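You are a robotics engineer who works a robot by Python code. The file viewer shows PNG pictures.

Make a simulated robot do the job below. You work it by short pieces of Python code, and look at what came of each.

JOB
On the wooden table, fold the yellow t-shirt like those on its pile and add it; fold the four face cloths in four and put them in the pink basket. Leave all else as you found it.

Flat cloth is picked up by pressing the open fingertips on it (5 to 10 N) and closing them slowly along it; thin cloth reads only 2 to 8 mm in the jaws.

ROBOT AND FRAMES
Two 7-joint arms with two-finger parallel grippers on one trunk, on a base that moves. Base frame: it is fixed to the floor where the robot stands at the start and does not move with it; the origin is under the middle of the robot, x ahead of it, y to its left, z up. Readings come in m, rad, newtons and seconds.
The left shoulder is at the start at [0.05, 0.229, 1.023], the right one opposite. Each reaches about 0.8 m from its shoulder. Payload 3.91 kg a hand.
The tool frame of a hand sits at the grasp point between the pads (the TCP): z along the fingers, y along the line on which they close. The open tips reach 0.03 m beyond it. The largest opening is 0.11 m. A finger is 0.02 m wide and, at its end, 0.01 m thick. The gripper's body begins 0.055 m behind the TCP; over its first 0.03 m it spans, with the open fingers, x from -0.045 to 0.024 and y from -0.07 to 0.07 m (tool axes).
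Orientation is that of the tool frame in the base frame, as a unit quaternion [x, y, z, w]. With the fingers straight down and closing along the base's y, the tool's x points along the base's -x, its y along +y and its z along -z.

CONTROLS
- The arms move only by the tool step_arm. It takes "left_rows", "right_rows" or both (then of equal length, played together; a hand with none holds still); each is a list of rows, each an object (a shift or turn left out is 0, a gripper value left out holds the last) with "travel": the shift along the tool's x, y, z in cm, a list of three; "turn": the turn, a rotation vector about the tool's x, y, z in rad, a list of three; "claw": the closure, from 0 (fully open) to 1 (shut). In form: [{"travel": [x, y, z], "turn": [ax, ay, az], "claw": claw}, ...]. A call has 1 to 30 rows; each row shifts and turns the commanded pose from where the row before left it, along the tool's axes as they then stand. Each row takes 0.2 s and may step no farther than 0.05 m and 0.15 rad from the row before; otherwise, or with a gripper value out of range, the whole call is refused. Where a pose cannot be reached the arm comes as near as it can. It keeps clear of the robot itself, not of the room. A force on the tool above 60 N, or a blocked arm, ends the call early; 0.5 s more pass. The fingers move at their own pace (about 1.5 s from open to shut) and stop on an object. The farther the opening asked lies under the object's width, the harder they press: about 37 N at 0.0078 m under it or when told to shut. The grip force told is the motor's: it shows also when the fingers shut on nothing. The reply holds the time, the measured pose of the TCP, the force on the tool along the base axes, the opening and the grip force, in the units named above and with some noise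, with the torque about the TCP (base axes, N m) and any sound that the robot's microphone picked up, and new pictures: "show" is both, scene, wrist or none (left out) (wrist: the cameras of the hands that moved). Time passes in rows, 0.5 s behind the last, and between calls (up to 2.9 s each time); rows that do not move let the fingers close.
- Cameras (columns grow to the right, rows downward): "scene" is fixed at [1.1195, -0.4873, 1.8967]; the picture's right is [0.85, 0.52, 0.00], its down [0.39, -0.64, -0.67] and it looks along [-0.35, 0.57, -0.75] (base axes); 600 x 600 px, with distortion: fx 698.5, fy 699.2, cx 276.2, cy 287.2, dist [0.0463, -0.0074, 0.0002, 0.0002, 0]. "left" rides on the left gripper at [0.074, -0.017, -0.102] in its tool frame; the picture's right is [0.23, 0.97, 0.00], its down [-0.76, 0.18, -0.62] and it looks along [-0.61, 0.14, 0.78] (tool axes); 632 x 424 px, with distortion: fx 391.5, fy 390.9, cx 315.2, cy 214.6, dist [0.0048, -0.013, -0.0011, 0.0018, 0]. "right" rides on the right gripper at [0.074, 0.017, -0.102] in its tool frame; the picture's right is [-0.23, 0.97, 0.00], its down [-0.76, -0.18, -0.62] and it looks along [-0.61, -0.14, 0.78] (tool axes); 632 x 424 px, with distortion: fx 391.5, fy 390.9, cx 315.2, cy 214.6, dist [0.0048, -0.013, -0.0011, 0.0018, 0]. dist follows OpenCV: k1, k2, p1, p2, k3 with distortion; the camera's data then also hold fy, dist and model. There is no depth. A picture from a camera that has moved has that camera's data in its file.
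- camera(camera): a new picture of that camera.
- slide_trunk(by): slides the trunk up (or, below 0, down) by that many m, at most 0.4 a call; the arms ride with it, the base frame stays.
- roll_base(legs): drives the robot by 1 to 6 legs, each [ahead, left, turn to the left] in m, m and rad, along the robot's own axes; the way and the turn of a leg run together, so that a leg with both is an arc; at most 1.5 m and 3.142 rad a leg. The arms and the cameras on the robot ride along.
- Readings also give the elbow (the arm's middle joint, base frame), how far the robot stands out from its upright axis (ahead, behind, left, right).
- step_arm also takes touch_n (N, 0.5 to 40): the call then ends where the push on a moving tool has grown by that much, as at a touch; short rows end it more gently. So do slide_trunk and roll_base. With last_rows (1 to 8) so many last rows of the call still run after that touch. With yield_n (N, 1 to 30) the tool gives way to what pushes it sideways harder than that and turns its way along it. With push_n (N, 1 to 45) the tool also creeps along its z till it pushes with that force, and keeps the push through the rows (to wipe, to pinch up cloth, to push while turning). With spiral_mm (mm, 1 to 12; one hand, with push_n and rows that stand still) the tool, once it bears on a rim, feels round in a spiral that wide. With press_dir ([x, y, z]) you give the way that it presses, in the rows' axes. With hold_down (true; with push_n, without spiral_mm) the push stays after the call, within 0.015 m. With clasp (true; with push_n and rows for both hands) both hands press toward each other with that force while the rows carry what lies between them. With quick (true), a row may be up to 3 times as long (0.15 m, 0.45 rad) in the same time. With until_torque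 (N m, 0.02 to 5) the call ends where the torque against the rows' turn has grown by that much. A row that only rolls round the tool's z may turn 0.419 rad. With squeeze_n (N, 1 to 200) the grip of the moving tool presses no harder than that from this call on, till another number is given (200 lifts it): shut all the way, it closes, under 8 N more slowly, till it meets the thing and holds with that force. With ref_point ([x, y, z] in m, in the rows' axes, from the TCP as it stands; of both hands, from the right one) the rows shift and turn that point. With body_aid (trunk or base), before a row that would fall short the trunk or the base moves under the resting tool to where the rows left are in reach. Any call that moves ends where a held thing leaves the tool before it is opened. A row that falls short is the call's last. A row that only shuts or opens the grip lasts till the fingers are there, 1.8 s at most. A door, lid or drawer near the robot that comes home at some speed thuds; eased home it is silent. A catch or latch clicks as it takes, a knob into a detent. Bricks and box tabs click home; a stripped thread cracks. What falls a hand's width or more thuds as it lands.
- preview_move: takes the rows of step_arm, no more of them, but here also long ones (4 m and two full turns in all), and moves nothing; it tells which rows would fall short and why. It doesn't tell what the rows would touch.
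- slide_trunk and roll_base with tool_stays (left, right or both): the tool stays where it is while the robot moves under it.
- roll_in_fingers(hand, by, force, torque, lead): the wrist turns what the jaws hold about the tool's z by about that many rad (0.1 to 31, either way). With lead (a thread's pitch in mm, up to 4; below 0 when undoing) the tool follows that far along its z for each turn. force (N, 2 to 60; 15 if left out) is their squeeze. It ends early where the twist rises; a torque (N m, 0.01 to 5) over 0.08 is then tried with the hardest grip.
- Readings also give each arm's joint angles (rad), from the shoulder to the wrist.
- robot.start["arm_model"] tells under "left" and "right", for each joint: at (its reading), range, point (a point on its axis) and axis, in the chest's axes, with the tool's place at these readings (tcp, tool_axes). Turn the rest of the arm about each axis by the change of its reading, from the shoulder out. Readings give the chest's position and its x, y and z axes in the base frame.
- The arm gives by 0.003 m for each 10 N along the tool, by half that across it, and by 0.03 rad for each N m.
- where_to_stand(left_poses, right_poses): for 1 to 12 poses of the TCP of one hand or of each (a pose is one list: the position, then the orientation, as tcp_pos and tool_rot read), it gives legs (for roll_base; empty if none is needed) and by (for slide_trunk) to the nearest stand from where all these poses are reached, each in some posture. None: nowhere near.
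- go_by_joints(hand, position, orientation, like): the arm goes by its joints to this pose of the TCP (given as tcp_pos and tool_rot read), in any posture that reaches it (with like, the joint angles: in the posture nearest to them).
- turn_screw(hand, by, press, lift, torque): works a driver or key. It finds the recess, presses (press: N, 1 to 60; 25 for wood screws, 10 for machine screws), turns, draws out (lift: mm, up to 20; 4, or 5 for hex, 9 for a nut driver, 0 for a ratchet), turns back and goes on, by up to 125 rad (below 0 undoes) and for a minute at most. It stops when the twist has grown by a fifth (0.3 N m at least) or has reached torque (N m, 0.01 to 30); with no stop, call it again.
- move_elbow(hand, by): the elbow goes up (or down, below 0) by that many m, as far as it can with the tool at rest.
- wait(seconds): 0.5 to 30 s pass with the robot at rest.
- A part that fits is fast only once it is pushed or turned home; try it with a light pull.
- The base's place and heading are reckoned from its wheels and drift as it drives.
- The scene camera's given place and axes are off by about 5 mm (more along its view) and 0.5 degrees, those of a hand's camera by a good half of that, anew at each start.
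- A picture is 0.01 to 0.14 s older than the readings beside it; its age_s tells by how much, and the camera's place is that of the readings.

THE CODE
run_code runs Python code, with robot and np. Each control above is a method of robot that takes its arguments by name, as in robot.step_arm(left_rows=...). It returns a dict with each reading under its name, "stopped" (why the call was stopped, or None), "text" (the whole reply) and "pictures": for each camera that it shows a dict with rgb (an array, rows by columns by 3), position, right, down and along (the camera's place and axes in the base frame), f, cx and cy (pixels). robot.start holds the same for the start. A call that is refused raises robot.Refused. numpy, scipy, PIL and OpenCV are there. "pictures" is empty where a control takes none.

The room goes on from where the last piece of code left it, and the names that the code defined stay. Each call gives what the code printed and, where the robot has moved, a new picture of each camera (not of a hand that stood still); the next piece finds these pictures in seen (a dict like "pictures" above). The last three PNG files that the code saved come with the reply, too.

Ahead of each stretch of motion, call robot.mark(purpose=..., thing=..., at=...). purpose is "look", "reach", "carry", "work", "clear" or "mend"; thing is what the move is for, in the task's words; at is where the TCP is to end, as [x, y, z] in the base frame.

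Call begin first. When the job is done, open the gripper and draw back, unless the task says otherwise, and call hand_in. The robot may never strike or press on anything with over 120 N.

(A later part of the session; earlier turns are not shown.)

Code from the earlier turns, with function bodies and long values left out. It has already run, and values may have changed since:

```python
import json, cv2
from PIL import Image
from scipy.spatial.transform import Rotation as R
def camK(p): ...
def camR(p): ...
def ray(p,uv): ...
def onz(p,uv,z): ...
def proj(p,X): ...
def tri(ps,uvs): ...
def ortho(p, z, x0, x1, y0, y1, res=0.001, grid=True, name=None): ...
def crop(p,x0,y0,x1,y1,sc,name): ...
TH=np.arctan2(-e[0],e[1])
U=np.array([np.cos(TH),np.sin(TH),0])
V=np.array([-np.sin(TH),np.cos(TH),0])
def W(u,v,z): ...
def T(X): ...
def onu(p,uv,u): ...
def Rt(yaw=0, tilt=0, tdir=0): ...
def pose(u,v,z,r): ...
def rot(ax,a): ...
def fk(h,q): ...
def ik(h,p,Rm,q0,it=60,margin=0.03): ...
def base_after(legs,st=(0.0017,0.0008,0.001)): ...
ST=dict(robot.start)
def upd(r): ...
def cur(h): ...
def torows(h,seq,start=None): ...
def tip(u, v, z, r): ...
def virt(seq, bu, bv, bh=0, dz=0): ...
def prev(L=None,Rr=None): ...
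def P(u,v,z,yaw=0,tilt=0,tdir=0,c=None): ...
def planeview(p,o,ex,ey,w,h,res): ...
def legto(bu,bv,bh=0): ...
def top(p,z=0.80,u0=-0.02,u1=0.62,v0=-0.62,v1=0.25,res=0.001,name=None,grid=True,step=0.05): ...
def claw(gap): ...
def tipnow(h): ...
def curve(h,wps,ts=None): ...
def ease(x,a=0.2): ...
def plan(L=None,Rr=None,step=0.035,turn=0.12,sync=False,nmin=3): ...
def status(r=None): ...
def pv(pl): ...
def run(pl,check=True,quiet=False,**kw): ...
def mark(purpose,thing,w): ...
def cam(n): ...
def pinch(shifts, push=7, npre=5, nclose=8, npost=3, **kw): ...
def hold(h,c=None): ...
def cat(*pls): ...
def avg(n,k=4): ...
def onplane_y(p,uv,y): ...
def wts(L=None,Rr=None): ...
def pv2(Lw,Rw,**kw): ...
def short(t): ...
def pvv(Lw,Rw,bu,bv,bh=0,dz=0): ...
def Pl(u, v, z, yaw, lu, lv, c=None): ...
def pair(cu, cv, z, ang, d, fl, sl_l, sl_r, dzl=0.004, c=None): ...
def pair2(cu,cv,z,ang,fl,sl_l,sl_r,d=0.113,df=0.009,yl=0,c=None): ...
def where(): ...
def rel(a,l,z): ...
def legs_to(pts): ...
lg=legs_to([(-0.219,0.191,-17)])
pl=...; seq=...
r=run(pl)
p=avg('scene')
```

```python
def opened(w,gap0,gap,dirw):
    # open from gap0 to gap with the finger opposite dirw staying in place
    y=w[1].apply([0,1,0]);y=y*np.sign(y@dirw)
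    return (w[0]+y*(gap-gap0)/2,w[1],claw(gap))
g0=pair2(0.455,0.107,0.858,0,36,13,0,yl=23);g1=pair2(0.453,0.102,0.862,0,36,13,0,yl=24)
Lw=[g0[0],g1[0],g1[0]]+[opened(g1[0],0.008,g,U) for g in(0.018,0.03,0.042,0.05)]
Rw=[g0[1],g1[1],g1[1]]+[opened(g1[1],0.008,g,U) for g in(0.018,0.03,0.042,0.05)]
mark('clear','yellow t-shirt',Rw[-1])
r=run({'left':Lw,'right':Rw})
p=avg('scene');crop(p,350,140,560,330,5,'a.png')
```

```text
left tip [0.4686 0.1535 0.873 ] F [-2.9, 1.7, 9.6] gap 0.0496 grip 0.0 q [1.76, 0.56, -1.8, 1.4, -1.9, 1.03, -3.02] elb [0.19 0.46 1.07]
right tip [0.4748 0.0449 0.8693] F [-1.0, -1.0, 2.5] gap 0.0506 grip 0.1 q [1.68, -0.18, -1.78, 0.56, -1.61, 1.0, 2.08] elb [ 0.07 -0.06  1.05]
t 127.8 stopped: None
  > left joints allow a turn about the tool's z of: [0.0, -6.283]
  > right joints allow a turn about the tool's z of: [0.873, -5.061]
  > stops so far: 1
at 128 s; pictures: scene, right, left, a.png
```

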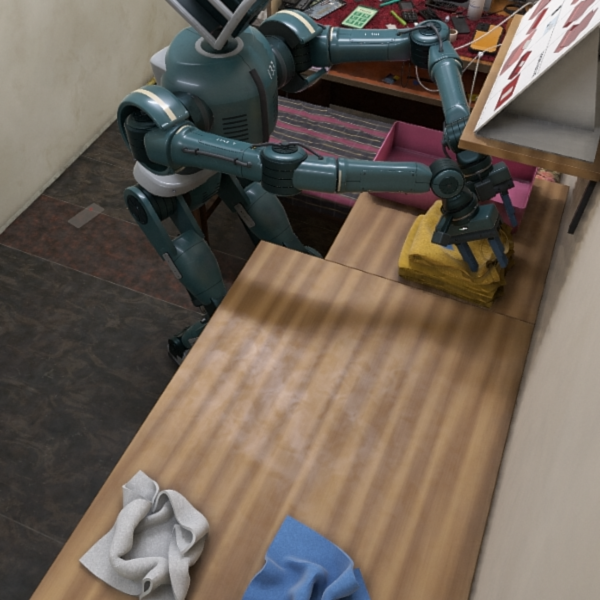

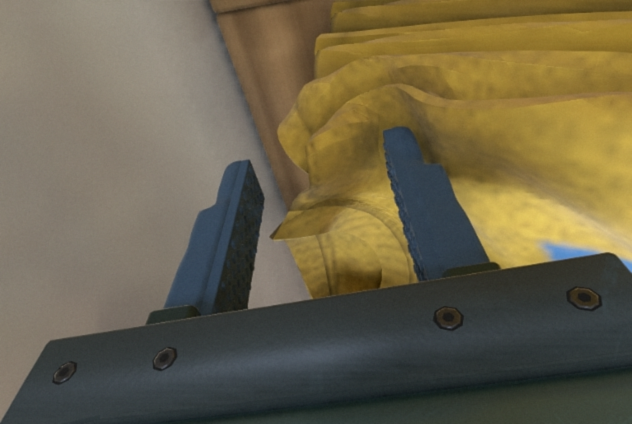

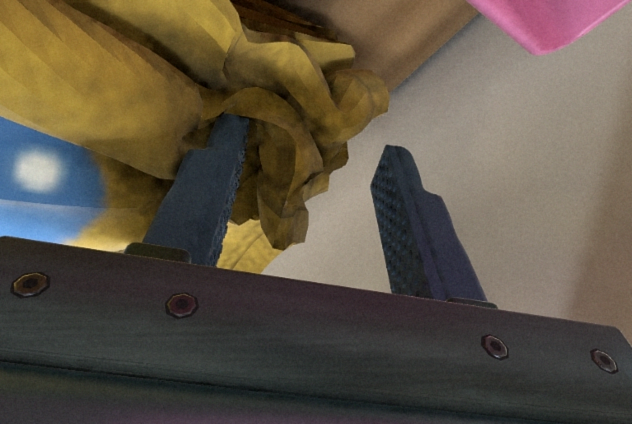

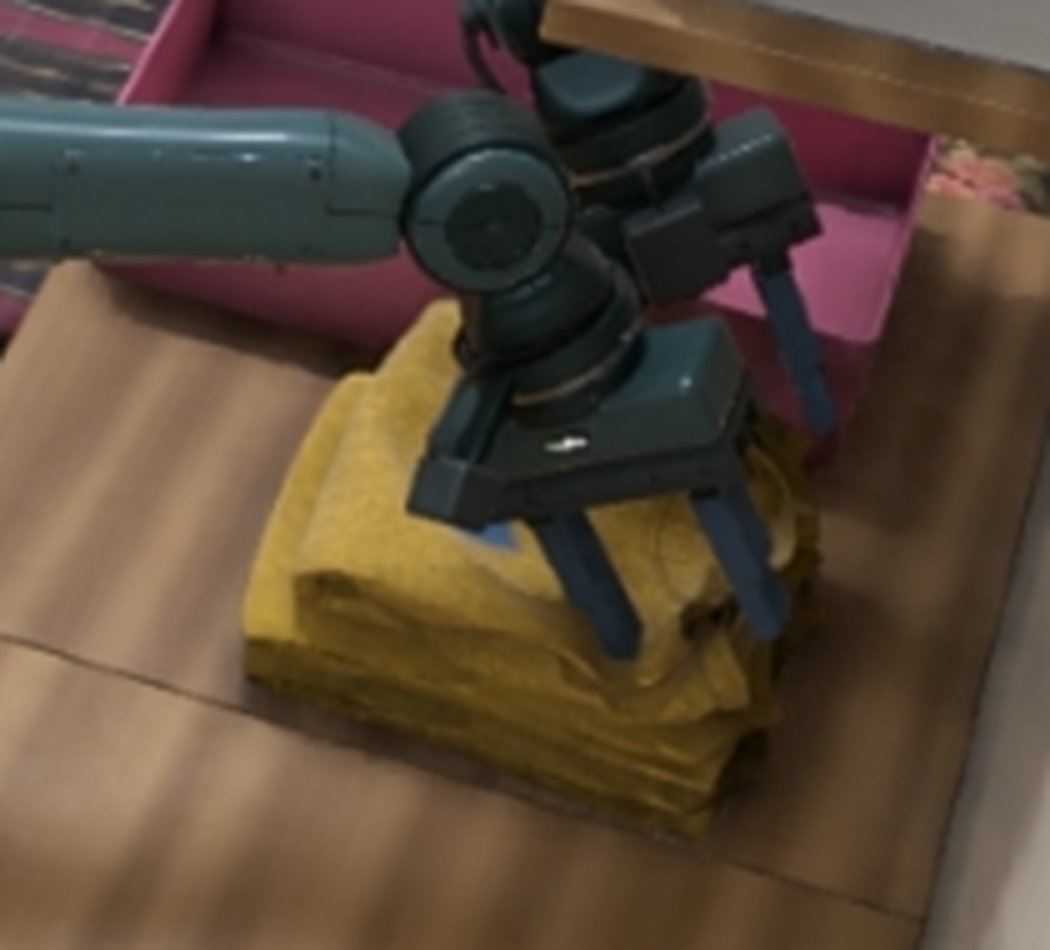

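```python
Rw=[Pl(0.46,0.043,0.905,-265,36,0),Pl(0.36,0.0,0.97,-235,30,2),Pl(0.22,-0.10,1.0,-200,15,0)]
pL,rL=cur('left')
Lw=[(pL+np.array([0,0,0.02])-U*0.003,rL*R.from_rotvec([0,0,-0.1]),None),(pL+np.array([0,0,0.035])-U*0.008,rL*R.from_rotvec([0,0,-0.2]),None),(pL+np.array([0,0,0.04])-U*0.012,rL*R.from_rotvec([0,0,-0.3]),None)]
mark('clear','yellow t-shirt',Rw[-1])
r=run(plan(Lw,Rw,sync=True,step=0.035))
p=avg('scene');crop(p,380,170,540,320,7,'a.png');top(p,z=0.85,name='b.png',res=0.0005,v1=0.3,v0=-0.1,u0=0.22,u1=0.6);
```

```text
left tip [0.4576 0.1537 0.9071] F [-0.3, 0.2, 0.2] gap 0.0501 grip 0.0 q [1.81, 0.57, -1.74, 1.44, -1.88, 1.12, -2.73] elb [0.19 0.46 1.08]
right tip [ 0.221  -0.1008  0.9977] F [0.2, -0.4, 0.4] gap 0.0506 grip 0.0 q [2.08, 0.65, -1.67, 1.62, -1.32, 1.55, 1.03] elb [-0.07 -0.28  1.15]
t 131.2 stopped: None
  > left joints allow a turn about the tool's z of: [0.175, -6.283]
  > right joints allow a turn about the tool's z of: [2.269, -4.014]
  > stops so far: 1
at 131 s; pictures: scene, right, left, a.png, b.png
```

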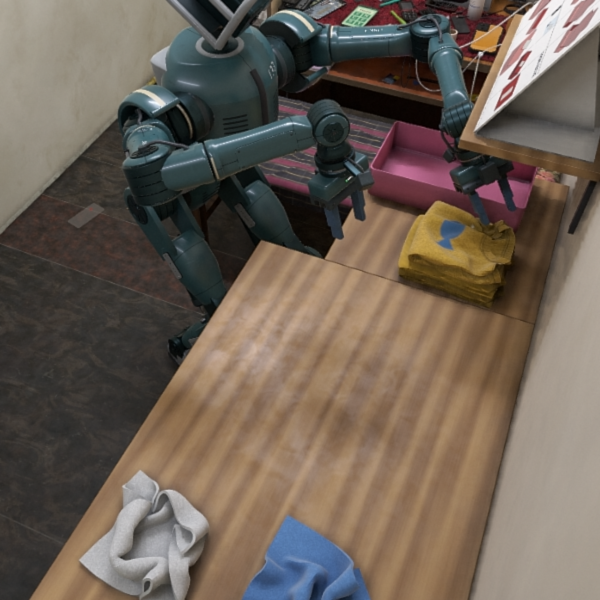

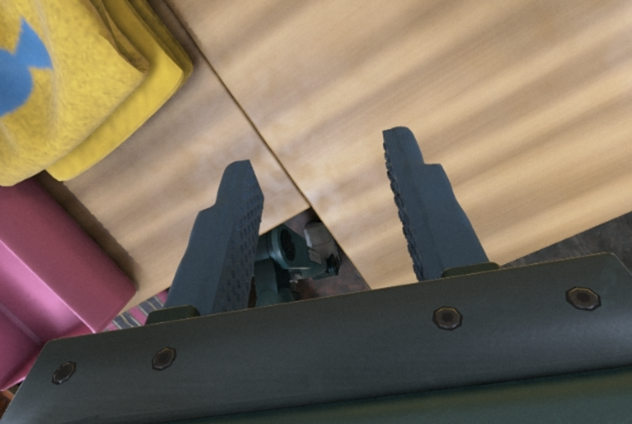

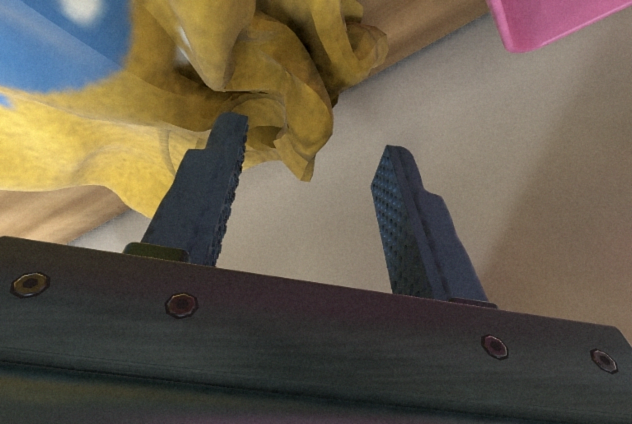

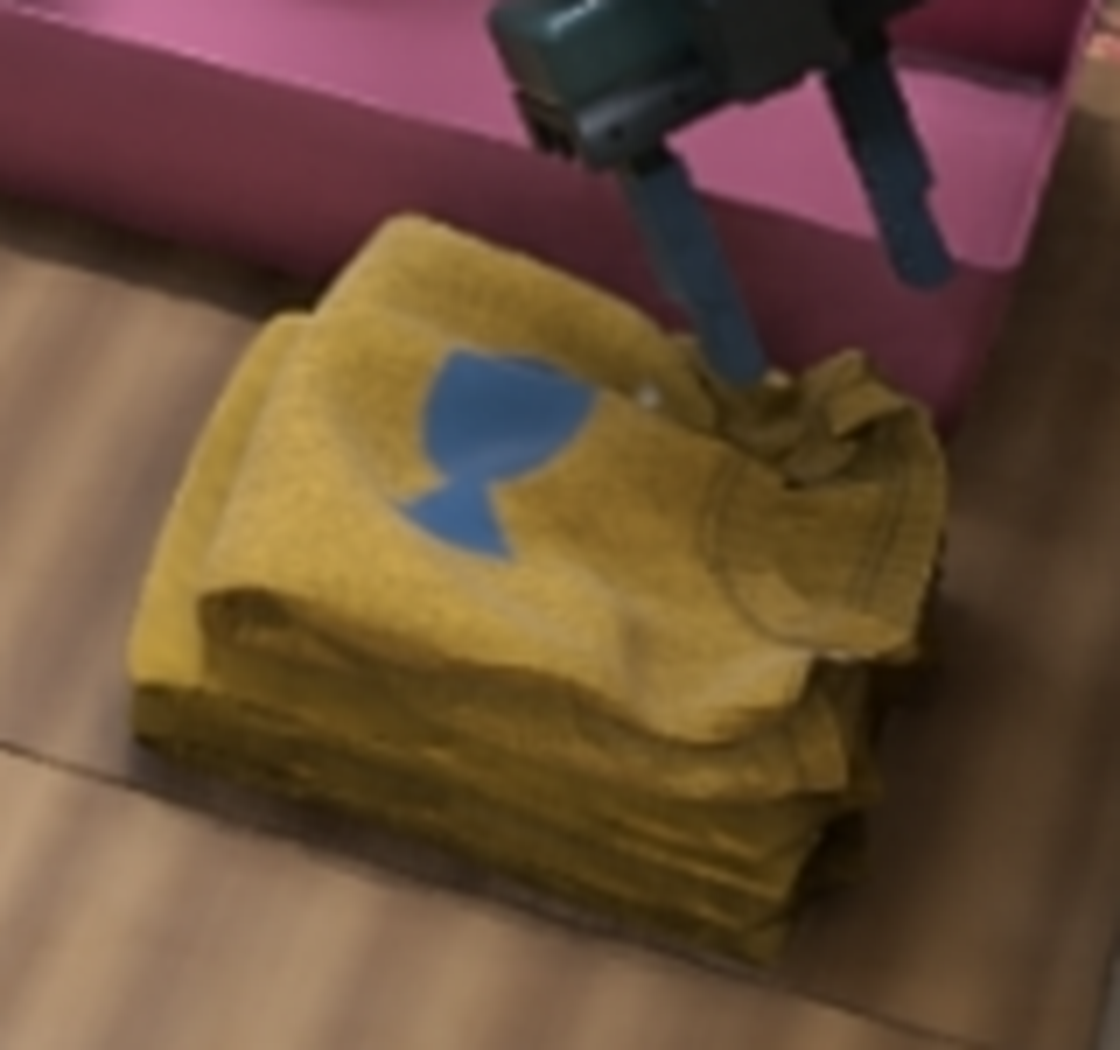

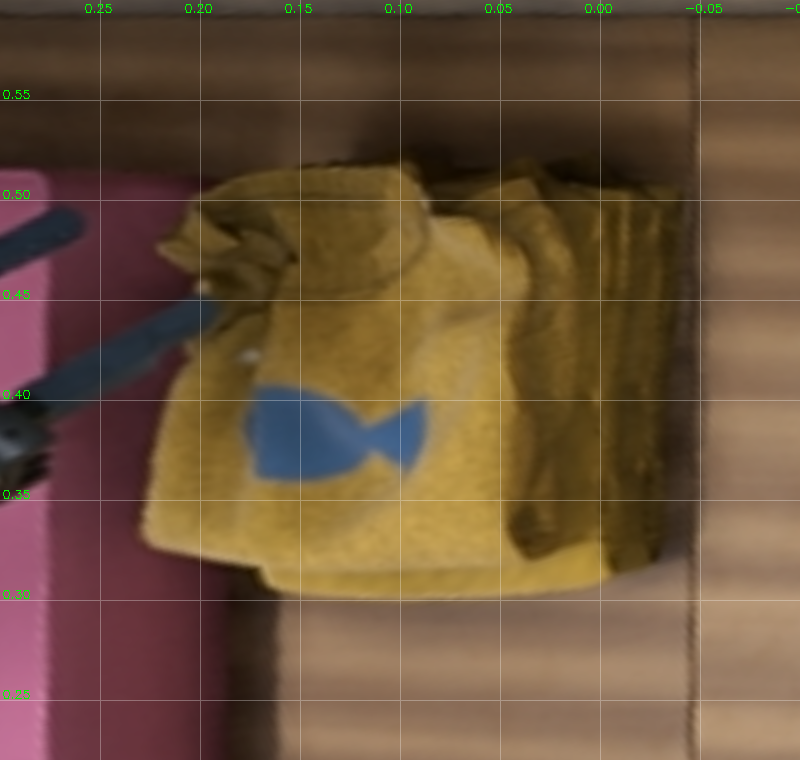

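```python
S12={'left':avg('left'),'right':avg('right'),'scene':avg('scene',6)}
im=S12['left']['rgb'][0:260,0:520].astype(float);im=(255*(im/255)**0.7).astype(np.uint8)
Image.fromarray(np.rot90(im,1).copy()).resize((260*3,520*3),Image.LANCZOS).save('a.png')
X,e=tri([S12['left'],S12['scene']],[(308,181),(380+835/7,170+432/7)]);print(T(X),e)
X,e=tri([S12['left'],S12['scene']],[(308,181),(380+858/7,170+352/7)]);print(T(X),e)
X,e=tri([S12['left'],S12['scene']],[(183,55),(380+648/7,170+393/7)]);print(T(X),e)
top(S12['right'],z=0.84,name='b.png',res=0.0005,v1=0.3,v0=-0.1,u0=0.2,u1=0.5);
```

```text
[0.48229131 0.12905511 0.90142304] [array([-10. ,  -5.9]), array([ 2.2, -1.7])]
[0.47591384 0.1410064  0.91232189] [array([8. , 4.9]), array([-1.7,  1.3])]
[0.41885631 0.13738984 0.87865704] [array([19.2, 10.8]), array([-3.2,  0.9])]
at 131 s; pictures: a.png, b.png
```

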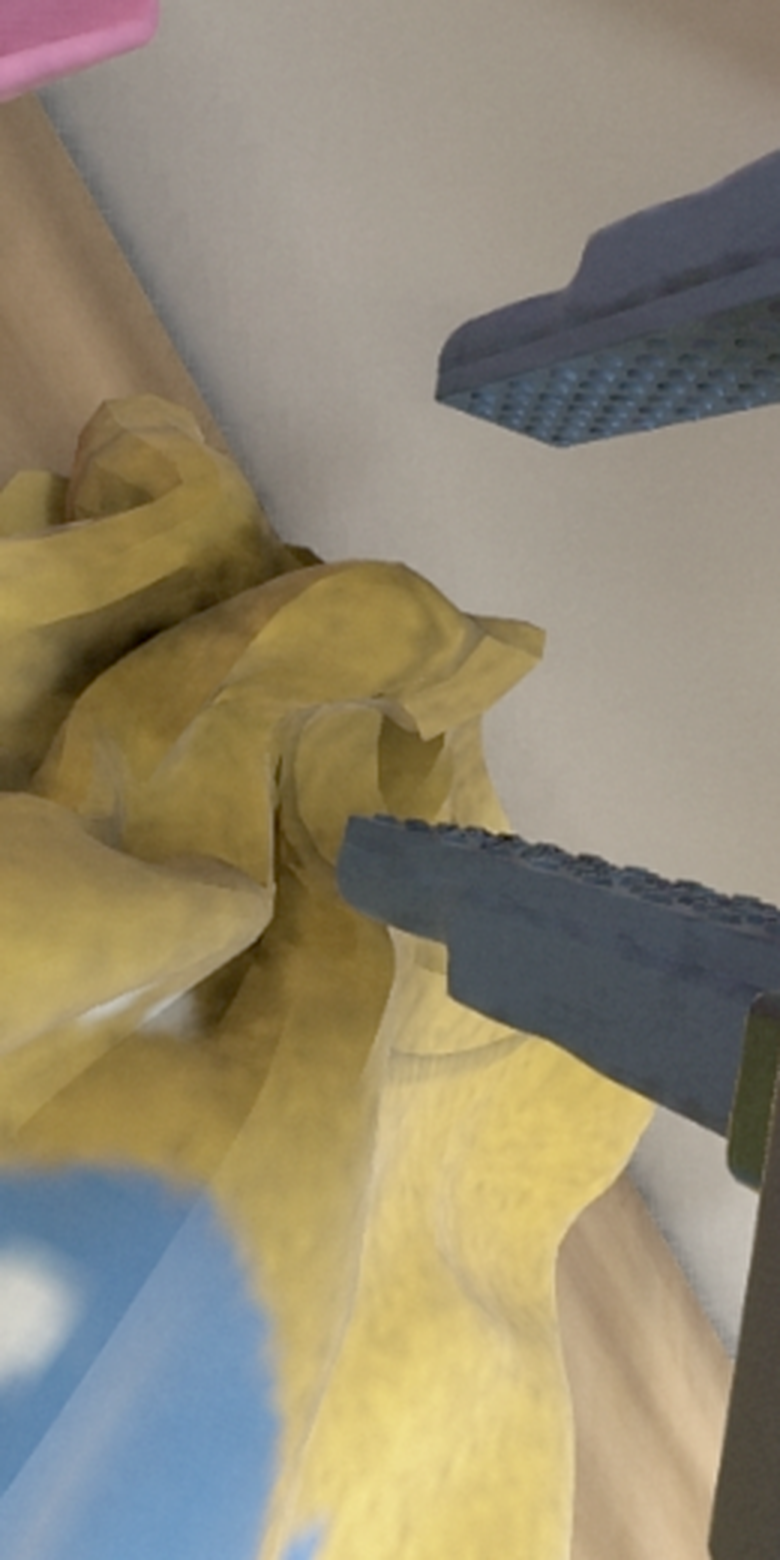

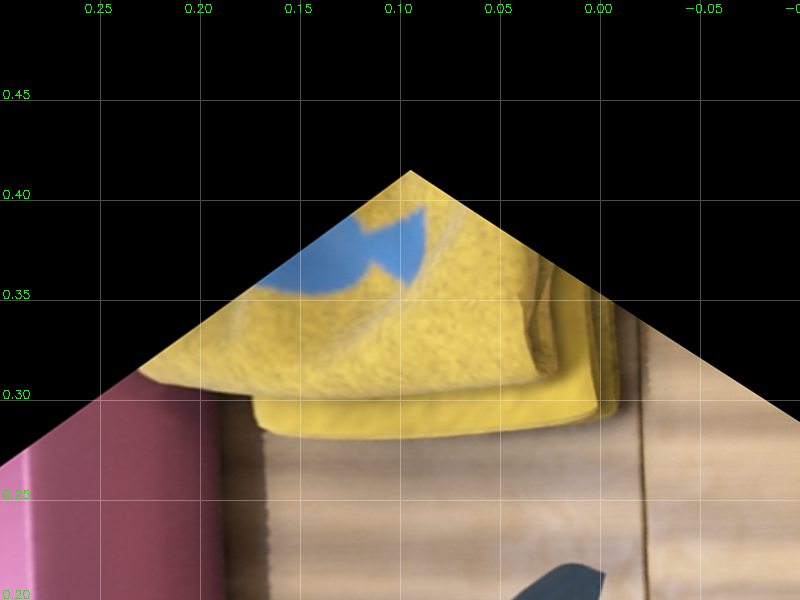

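```python
c=claw(0.03)
Rw=[Pl(0.32,0.0,0.95,-188,20,0,c),Pl(0.385,0.058,0.90,-180,22,0,c),Pl(0.387,0.062,0.868,-180,22,0,c)]
mark('mend','yellow t-shirt',Rw[-1])
r=run(plan(None,Rw,step=0.03))
pR,rR=cur('right');d=rR.inv().apply(U*-0.012+V*-0.022)*100/5
rows=[{'travel':[0,0,0]}]*6+[{'travel':d.tolist()}]*5+[{'travel':[0,0,0]}]*2
r=upd(robot.step_arm(right_rows=rows,push_n=3,press_dir=rR.inv().apply([0,0,-1]).tolist(),hold_down=True));status(r)
p=avg('scene');crop(p,380,170,540,320,7,'a.png');top(p,z=0.85,name='b.png',res=0.0005,v1=0.3,v0=-0.1,u0=0.22,u1=0.6);
```

```text
left tip [0.4576 0.1537 0.907 ] F [-0.1, 0.4, 0.3] gap 0.0501 grip 0.0 q [1.81, 0.57, -1.74, 1.44, -1.88, 1.12, -2.73] elb [0.19 0.46 1.08]
right tip [0.3882 0.0623 0.8682] F [0.1, -0.6, 0.7] gap 0.0275 grip 0.1 q [1.77, -0.02, -1.76, 0.96, -1.54, 1.23, 0.71] elb [ 0.06 -0.11  1.08]
t 134.6 stopped: None
  > right joints allow a turn about the tool's z of: [2.269, -3.665]
  > stops so far: 1
left tip [0.4576 0.1537 0.907 ] F [0.0, 0.5, 0.2] gap 0.0501 grip 0.1 q [1.81, 0.57, -1.74, 1.44, -1.88, 1.12, -2.73] elb [0.19 0.46 1.08]
right tip [0.3755 0.041  0.8582] F [0.4, 0.0, 1.1] gap 0.0304 grip 0.1 q [1.77, 0.07, -1.78, 1.09, -1.57, 1.21, 0.75] elb [ 0.05 -0.14  1.08]
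t 137.4 stopped: None
  > right joints allow a turn about the tool's z of: [2.269, -3.665]
  > stops so far: 1
at 138 s; pictures: scene, right, a.png, b.png
```

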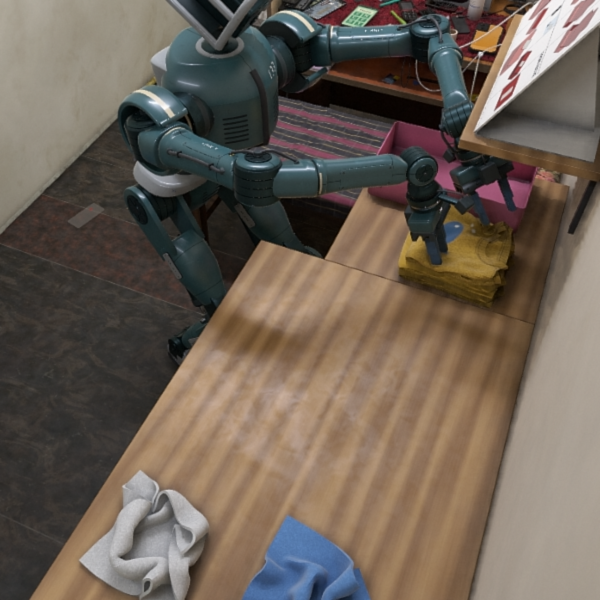

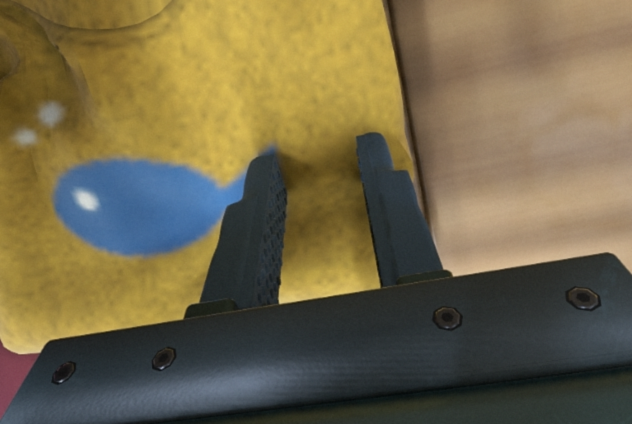

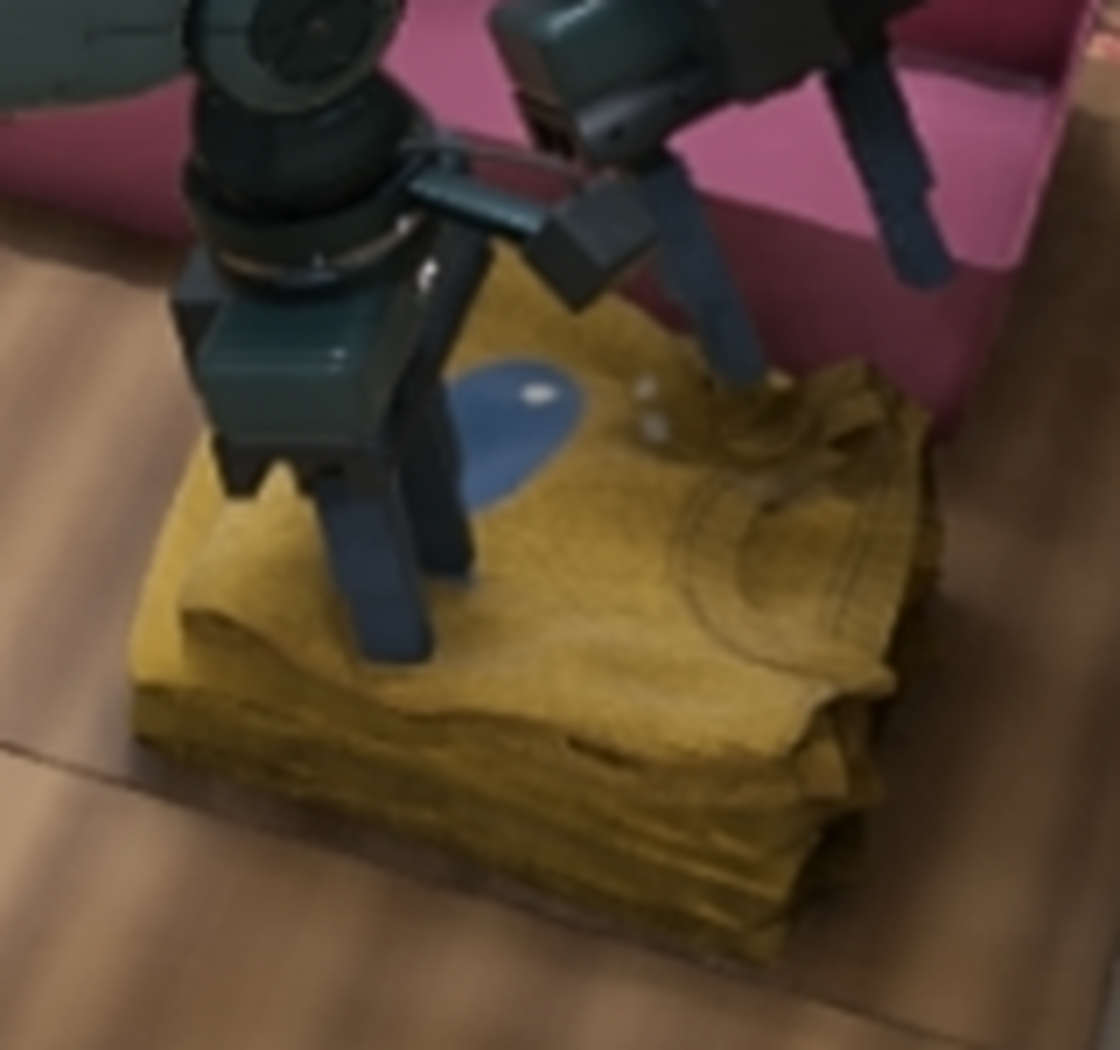

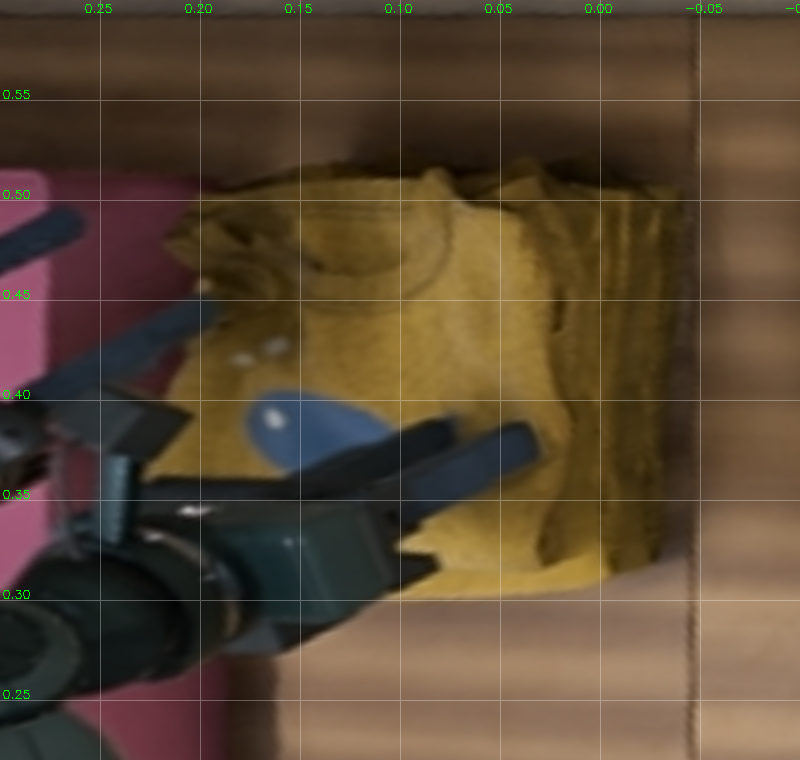

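```python
c=claw(0.004)
Lw=[Pl(0.442,0.146,0.897,-45,35,-12,c),Pl(0.438,0.146,0.879,-45,35,-12,c),Pl(0.465,0.15,0.875,-45,35,-12,c),Pl(0.49,0.156,0.871,-45,35,-12,c),Pl(0.51,0.16,0.869,-45,35,-12,c),Pl(0.507,0.165,0.905,-45,35,-12,c)]
pl=plan(Lw,None,step=0.012);print(len(pl['left']))
mark('mend','yellow t-shirt',Lw[-1])
r=run(pl)
p=avg('scene');crop(p,380,170,540,320,7,'a.png')
```

```text
20
left tip [0.507  0.1651 0.9055] F [-0.3, 0.2, 0.0] gap 0.004 grip 0.1 q [1.76, 0.51, -1.71, 1.19, -1.82, 1.08, -2.87] elb [0.19 0.44 1.07]
right tip [0.3759 0.0407 0.8545] F [0.4, 0.0, 2.5] gap 0.0304 grip 0.0 q [1.76, 0.07, -1.78, 1.09, -1.57, 1.2, 0.75] elb [ 0.05 -0.14  1.08]
t 142.1 stopped: None
  > left joints allow a turn about the tool's z of: [0.175, -6.283]
  > stops so far: 1
at 142 s; pictures: scene, right, left, a.png
```

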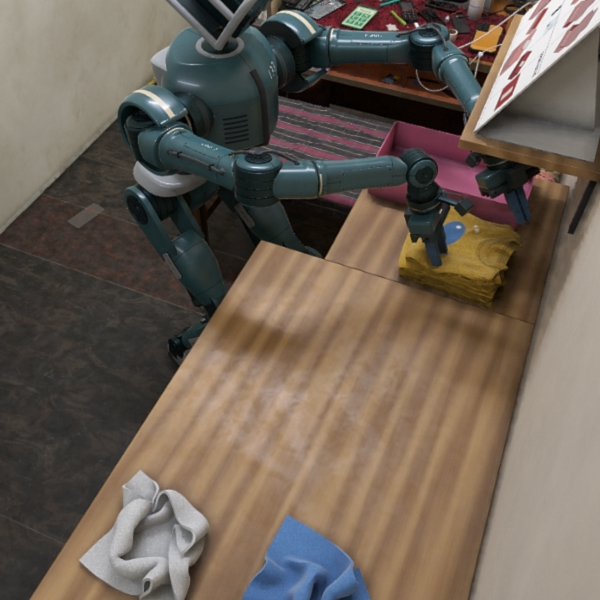

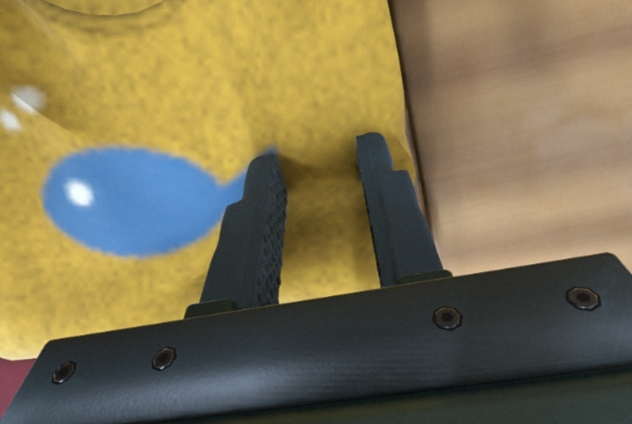

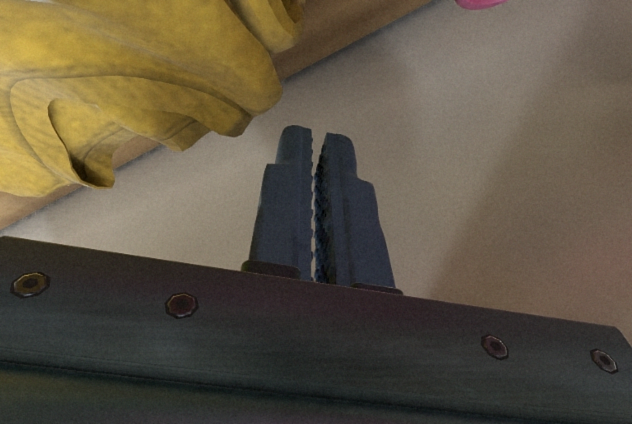

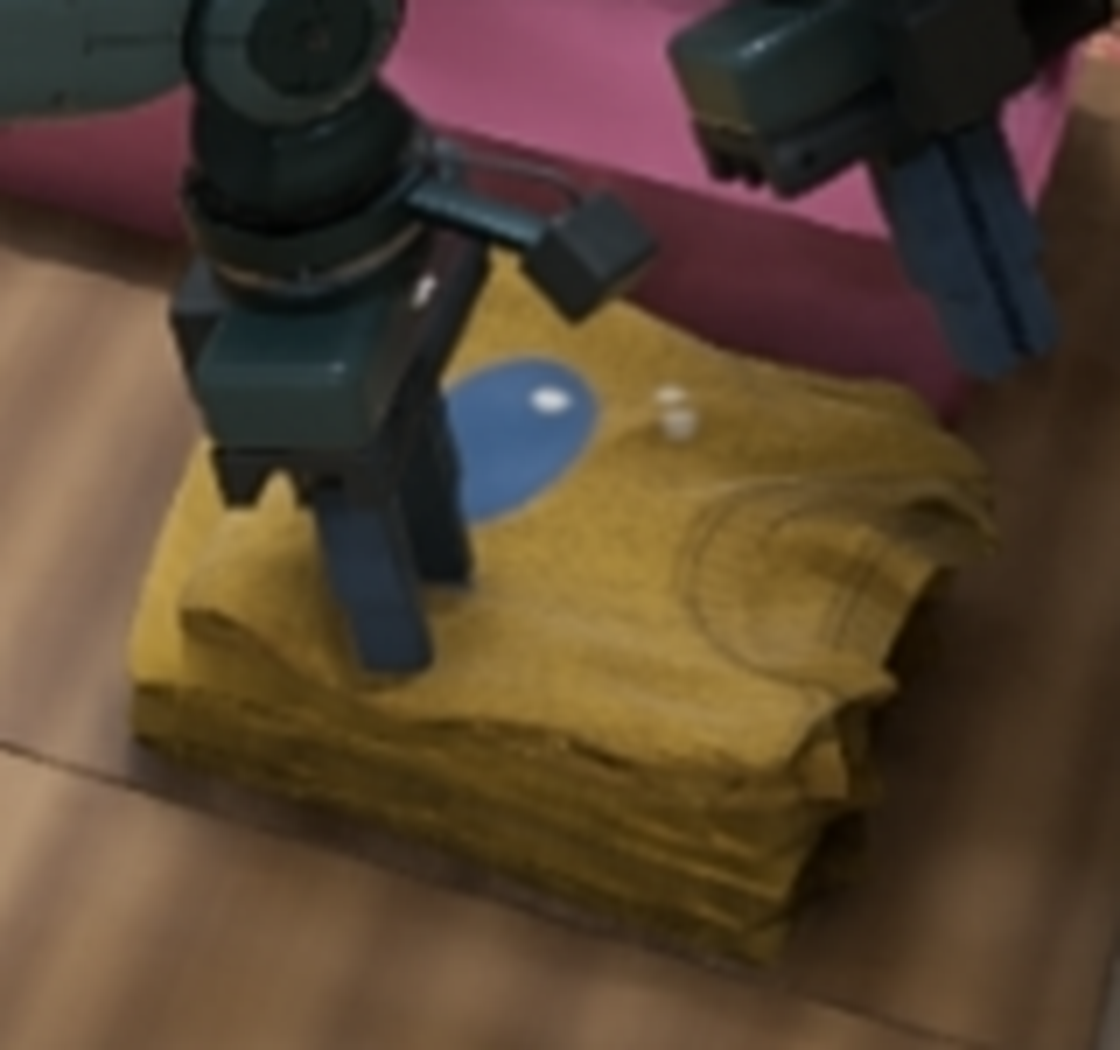

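```python
pR,rR=cur('right');d=rR.inv().apply(U*-0.011+V*-0.009)*100/3
mark('mend','yellow t-shirt',(pR+U*-0.011+V*-0.009,))
r=upd(robot.step_arm(right_rows=[{'travel':d.tolist()}]*3+[{'travel':[0,0,0]}],push_n=3.5,press_dir=rR.inv().apply([0,0,-1]).tolist()));status(r)
c=claw(0.06)
Lw=[Pl(0.47,0.175,0.935,-40,33,-10),Pl(0.33,0.24,0.99,-20,20,-5,c),Pl(0.18,0.28,1.03,-10,10,0,c)]
Rw=[Pl(0.36,0.03,0.895,-180,22,0),Pl(0.28,-0.08,0.98,-140,15,0,c),Pl(0.15,-0.15,1.03,-100,8,0,c)]
mark('clear','yellow t-shirt',Rw[-1])
r=run(plan(Lw,Rw,sync=True,step=0.04,turn=0.14))
p=avg('scene');crop(p,380,170,540,320,7,'a.png');top(p,z=0.85,name='b.png',res=0.0005,v1=0.3,v0=-0.1,u0=0.22,u1=0.6);
```

```text
left tip [0.5069 0.165  0.905 ] F [-0.5, 0.2, 0.0] gap 0.004 grip 0.1 q [1.76, 0.51, -1.71, 1.19, -1.82, 1.08, -2.87] elb [0.19 0.44 1.07]
right tip [0.3644 0.0314 0.8533] F [1.1, 0.4, 2.6] gap 0.0306 grip 0.0 q [1.77, 0.13, -1.78, 1.18, -1.58, 1.19, 0.78] elb [ 0.04 -0.15  1.08]
t 143.4 stopped: None
  > right joints allow a turn about the tool's z of: [2.094, -3.665]
  > stops so far: 1
left tip [0.1796 0.2798 1.0301] F [0.2, 0.1, 0.1] gap 0.06 grip 0.1 q [2.22, 0.89, -1.52, 2.04, -1.12, 1.85, -1.82] elb [0.12 0.56 1.15]
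right tip [ 0.1493 -0.1493  1.0297] F [0.4, -0.3, 0.4] gap 0.059 grip 0.1 q [2.09, 0.82, -1.54, 1.68, -1.24, 1.81, -0.76] elb [-0.11 -0.31  1.14]
t 146.9 stopped: None
  > left joints allow a turn about the tool's z of: [1.222, -5.061]
  > right joints allow a turn about the tool's z of: [3.84, -2.269]
  > stops so far: 1
at 147 s; pictures: scene, right, left, a.png, b.png
```

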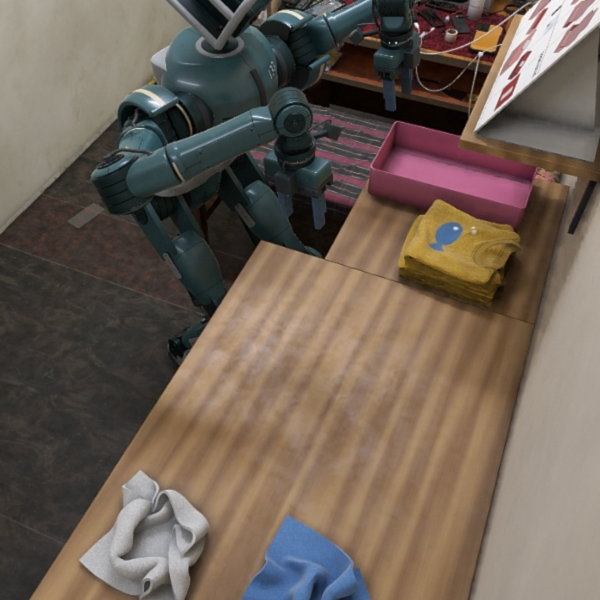

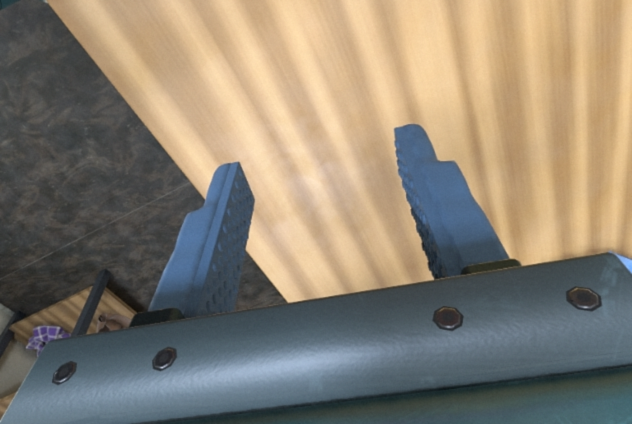

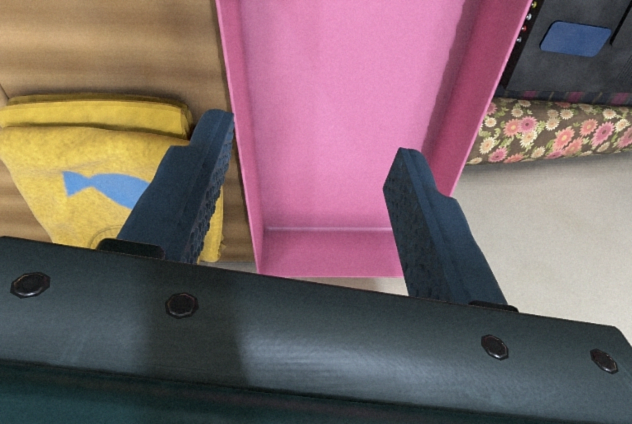

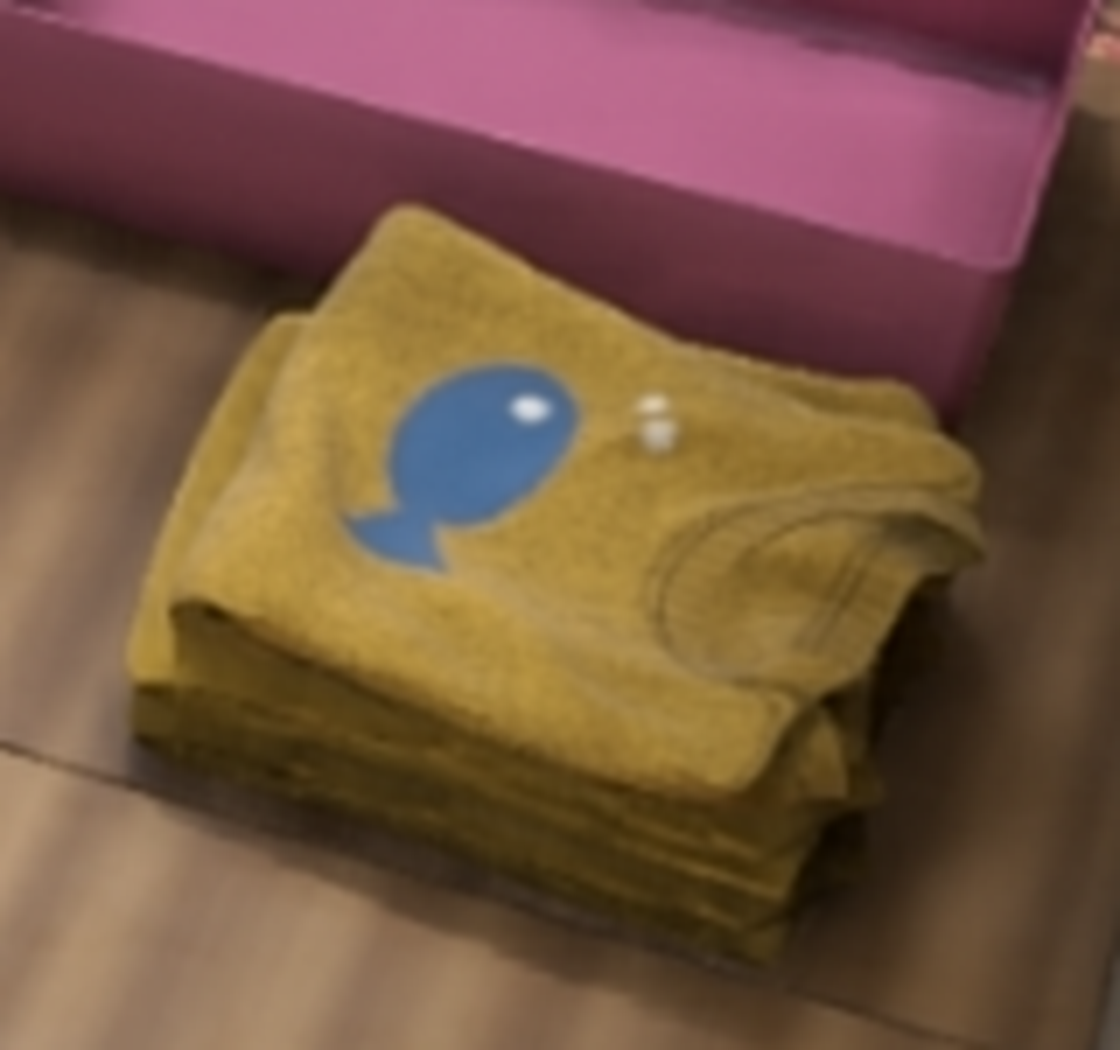

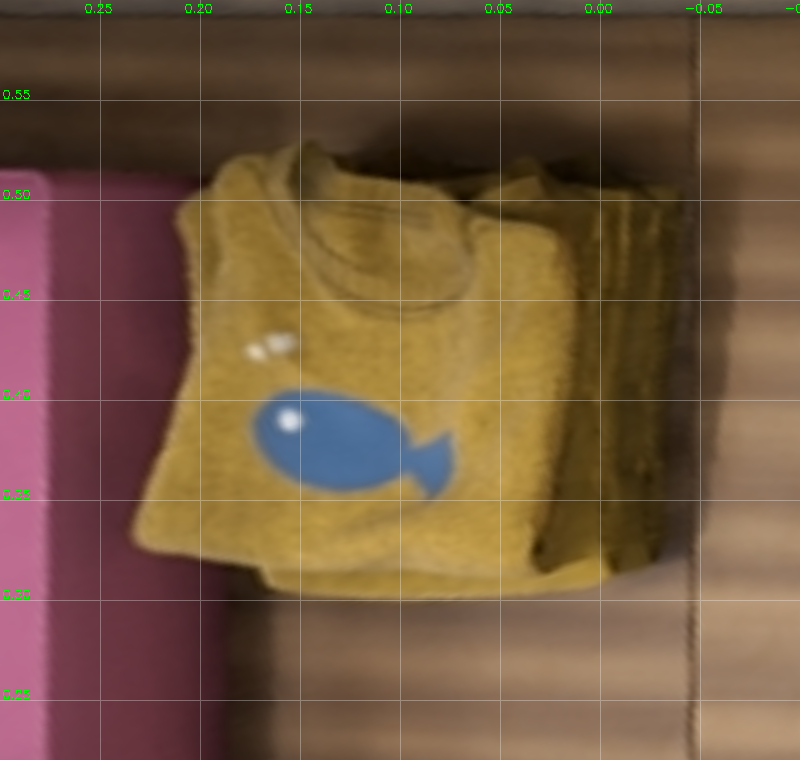

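```python
S13={'left':avg('left'),'scene':p}
top(S13['left'],z=0.84,name='a.png',res=0.0005,v1=0.5,v0=-0.05,u0=0.12,u1=0.58)
top(S13['left'],z=0.88,name='b.png',res=0.0005,v1=0.5,v0=-0.05,u0=0.12,u1=0.58)
X,e=tri([S13['left'],p],[(92,186),(380+400/7,170+520/7)]);print(T(X),e)
X,e=tri([S13['left'],p],[(258,274),(525,208)]);print('basket rim',T(X),e)
```

```text
[0.36849289 0.06649985 0.87128408] [array([1. , 1.4]), array([-0.7,  0.3])]
basket rim [0.51014142 0.22800945 0.88305554] [array([3. , 5.2]), array([-2.8,  2.5])]
at 147 s; pictures: a.png, b.png
```

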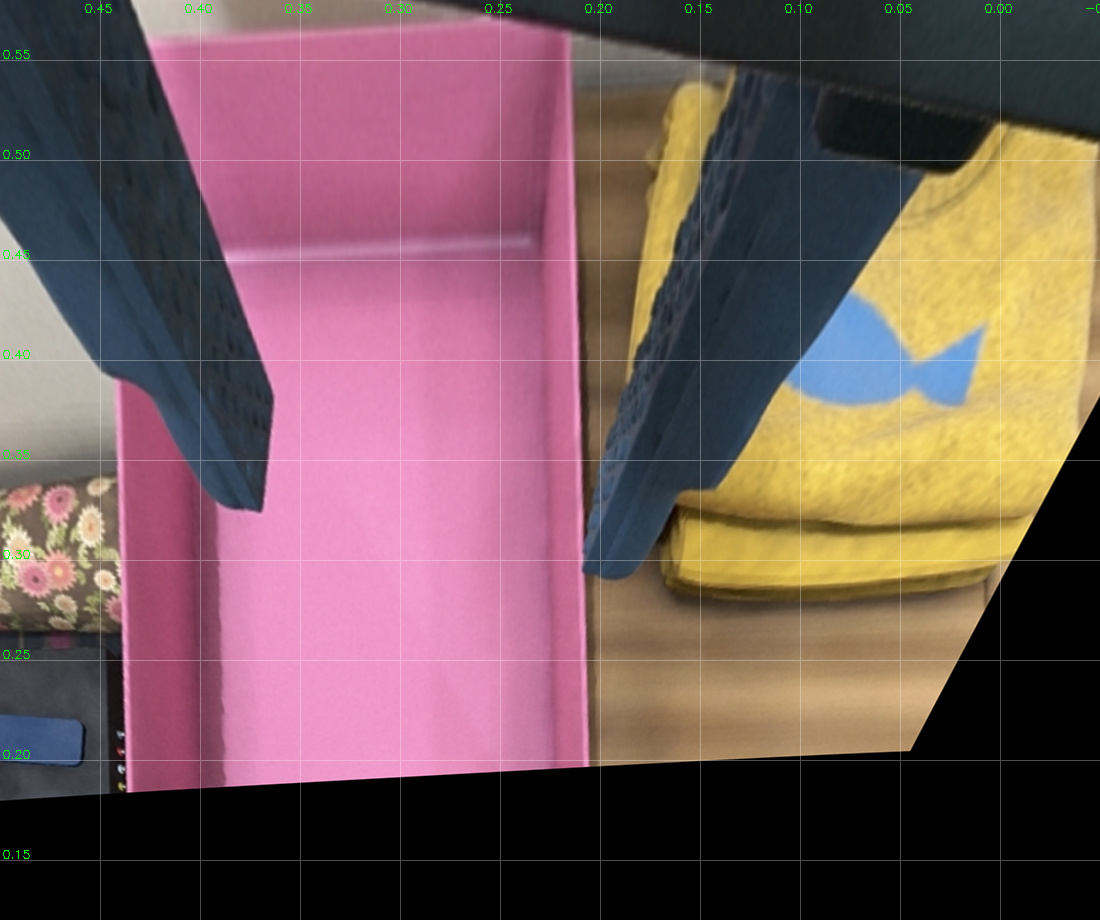

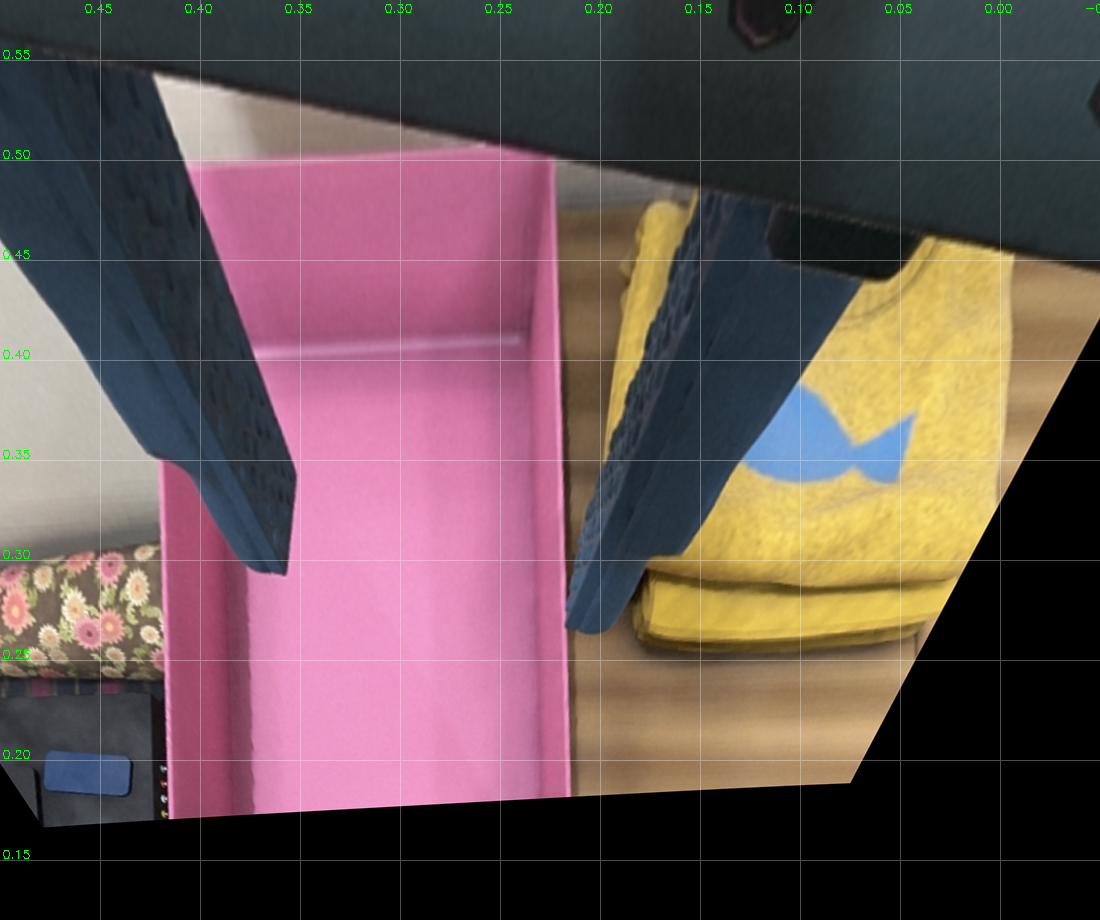

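```python
mark('reach','face cloths',P(0.26,-0.55,1.03))
r=upd(robot.roll_base(legs=legs_to([(-0.345,0.11,-6),(-0.345,-0.2,0),(-0.195,-0.335,0)])));status(r);print(where())
S14={h:cam(h) for h in('left','right','scene')}
top(S14['right'],z=0.81,name='a.png',res=0.0007,v1=-0.4,v0=-1.1,u0=-0.05,u1=0.65)
top(S14['left'],z=0.80,name='b.png',res=0.0007,v1=0.3,v0=-0.4,u0=-0.05,u1=0.65);
```

```text
left tip [ 0.1612 -0.1202  1.0296] F [-0.1, -0.1, 0.1] gap 0.06 grip 0.1 q [2.21, 0.89, -1.52, 2.03, -1.12, 1.85, -1.83] elb [0.02 0.13 1.15]
right tip [ 0.2578 -0.5391  1.0292] F [0.6, 0.0, 0.5] gap 0.059 grip 0.1 q [2.09, 0.81, -1.54, 1.68, -1.24, 1.81, -0.76] elb [ 0.05 -0.77  1.14]
t 153.0 stopped: None
  > stops so far: 1
(array([-0.198, -0.324]), 0.2)
at 153 s; pictures: scene, right, left, a.png, b.png
```

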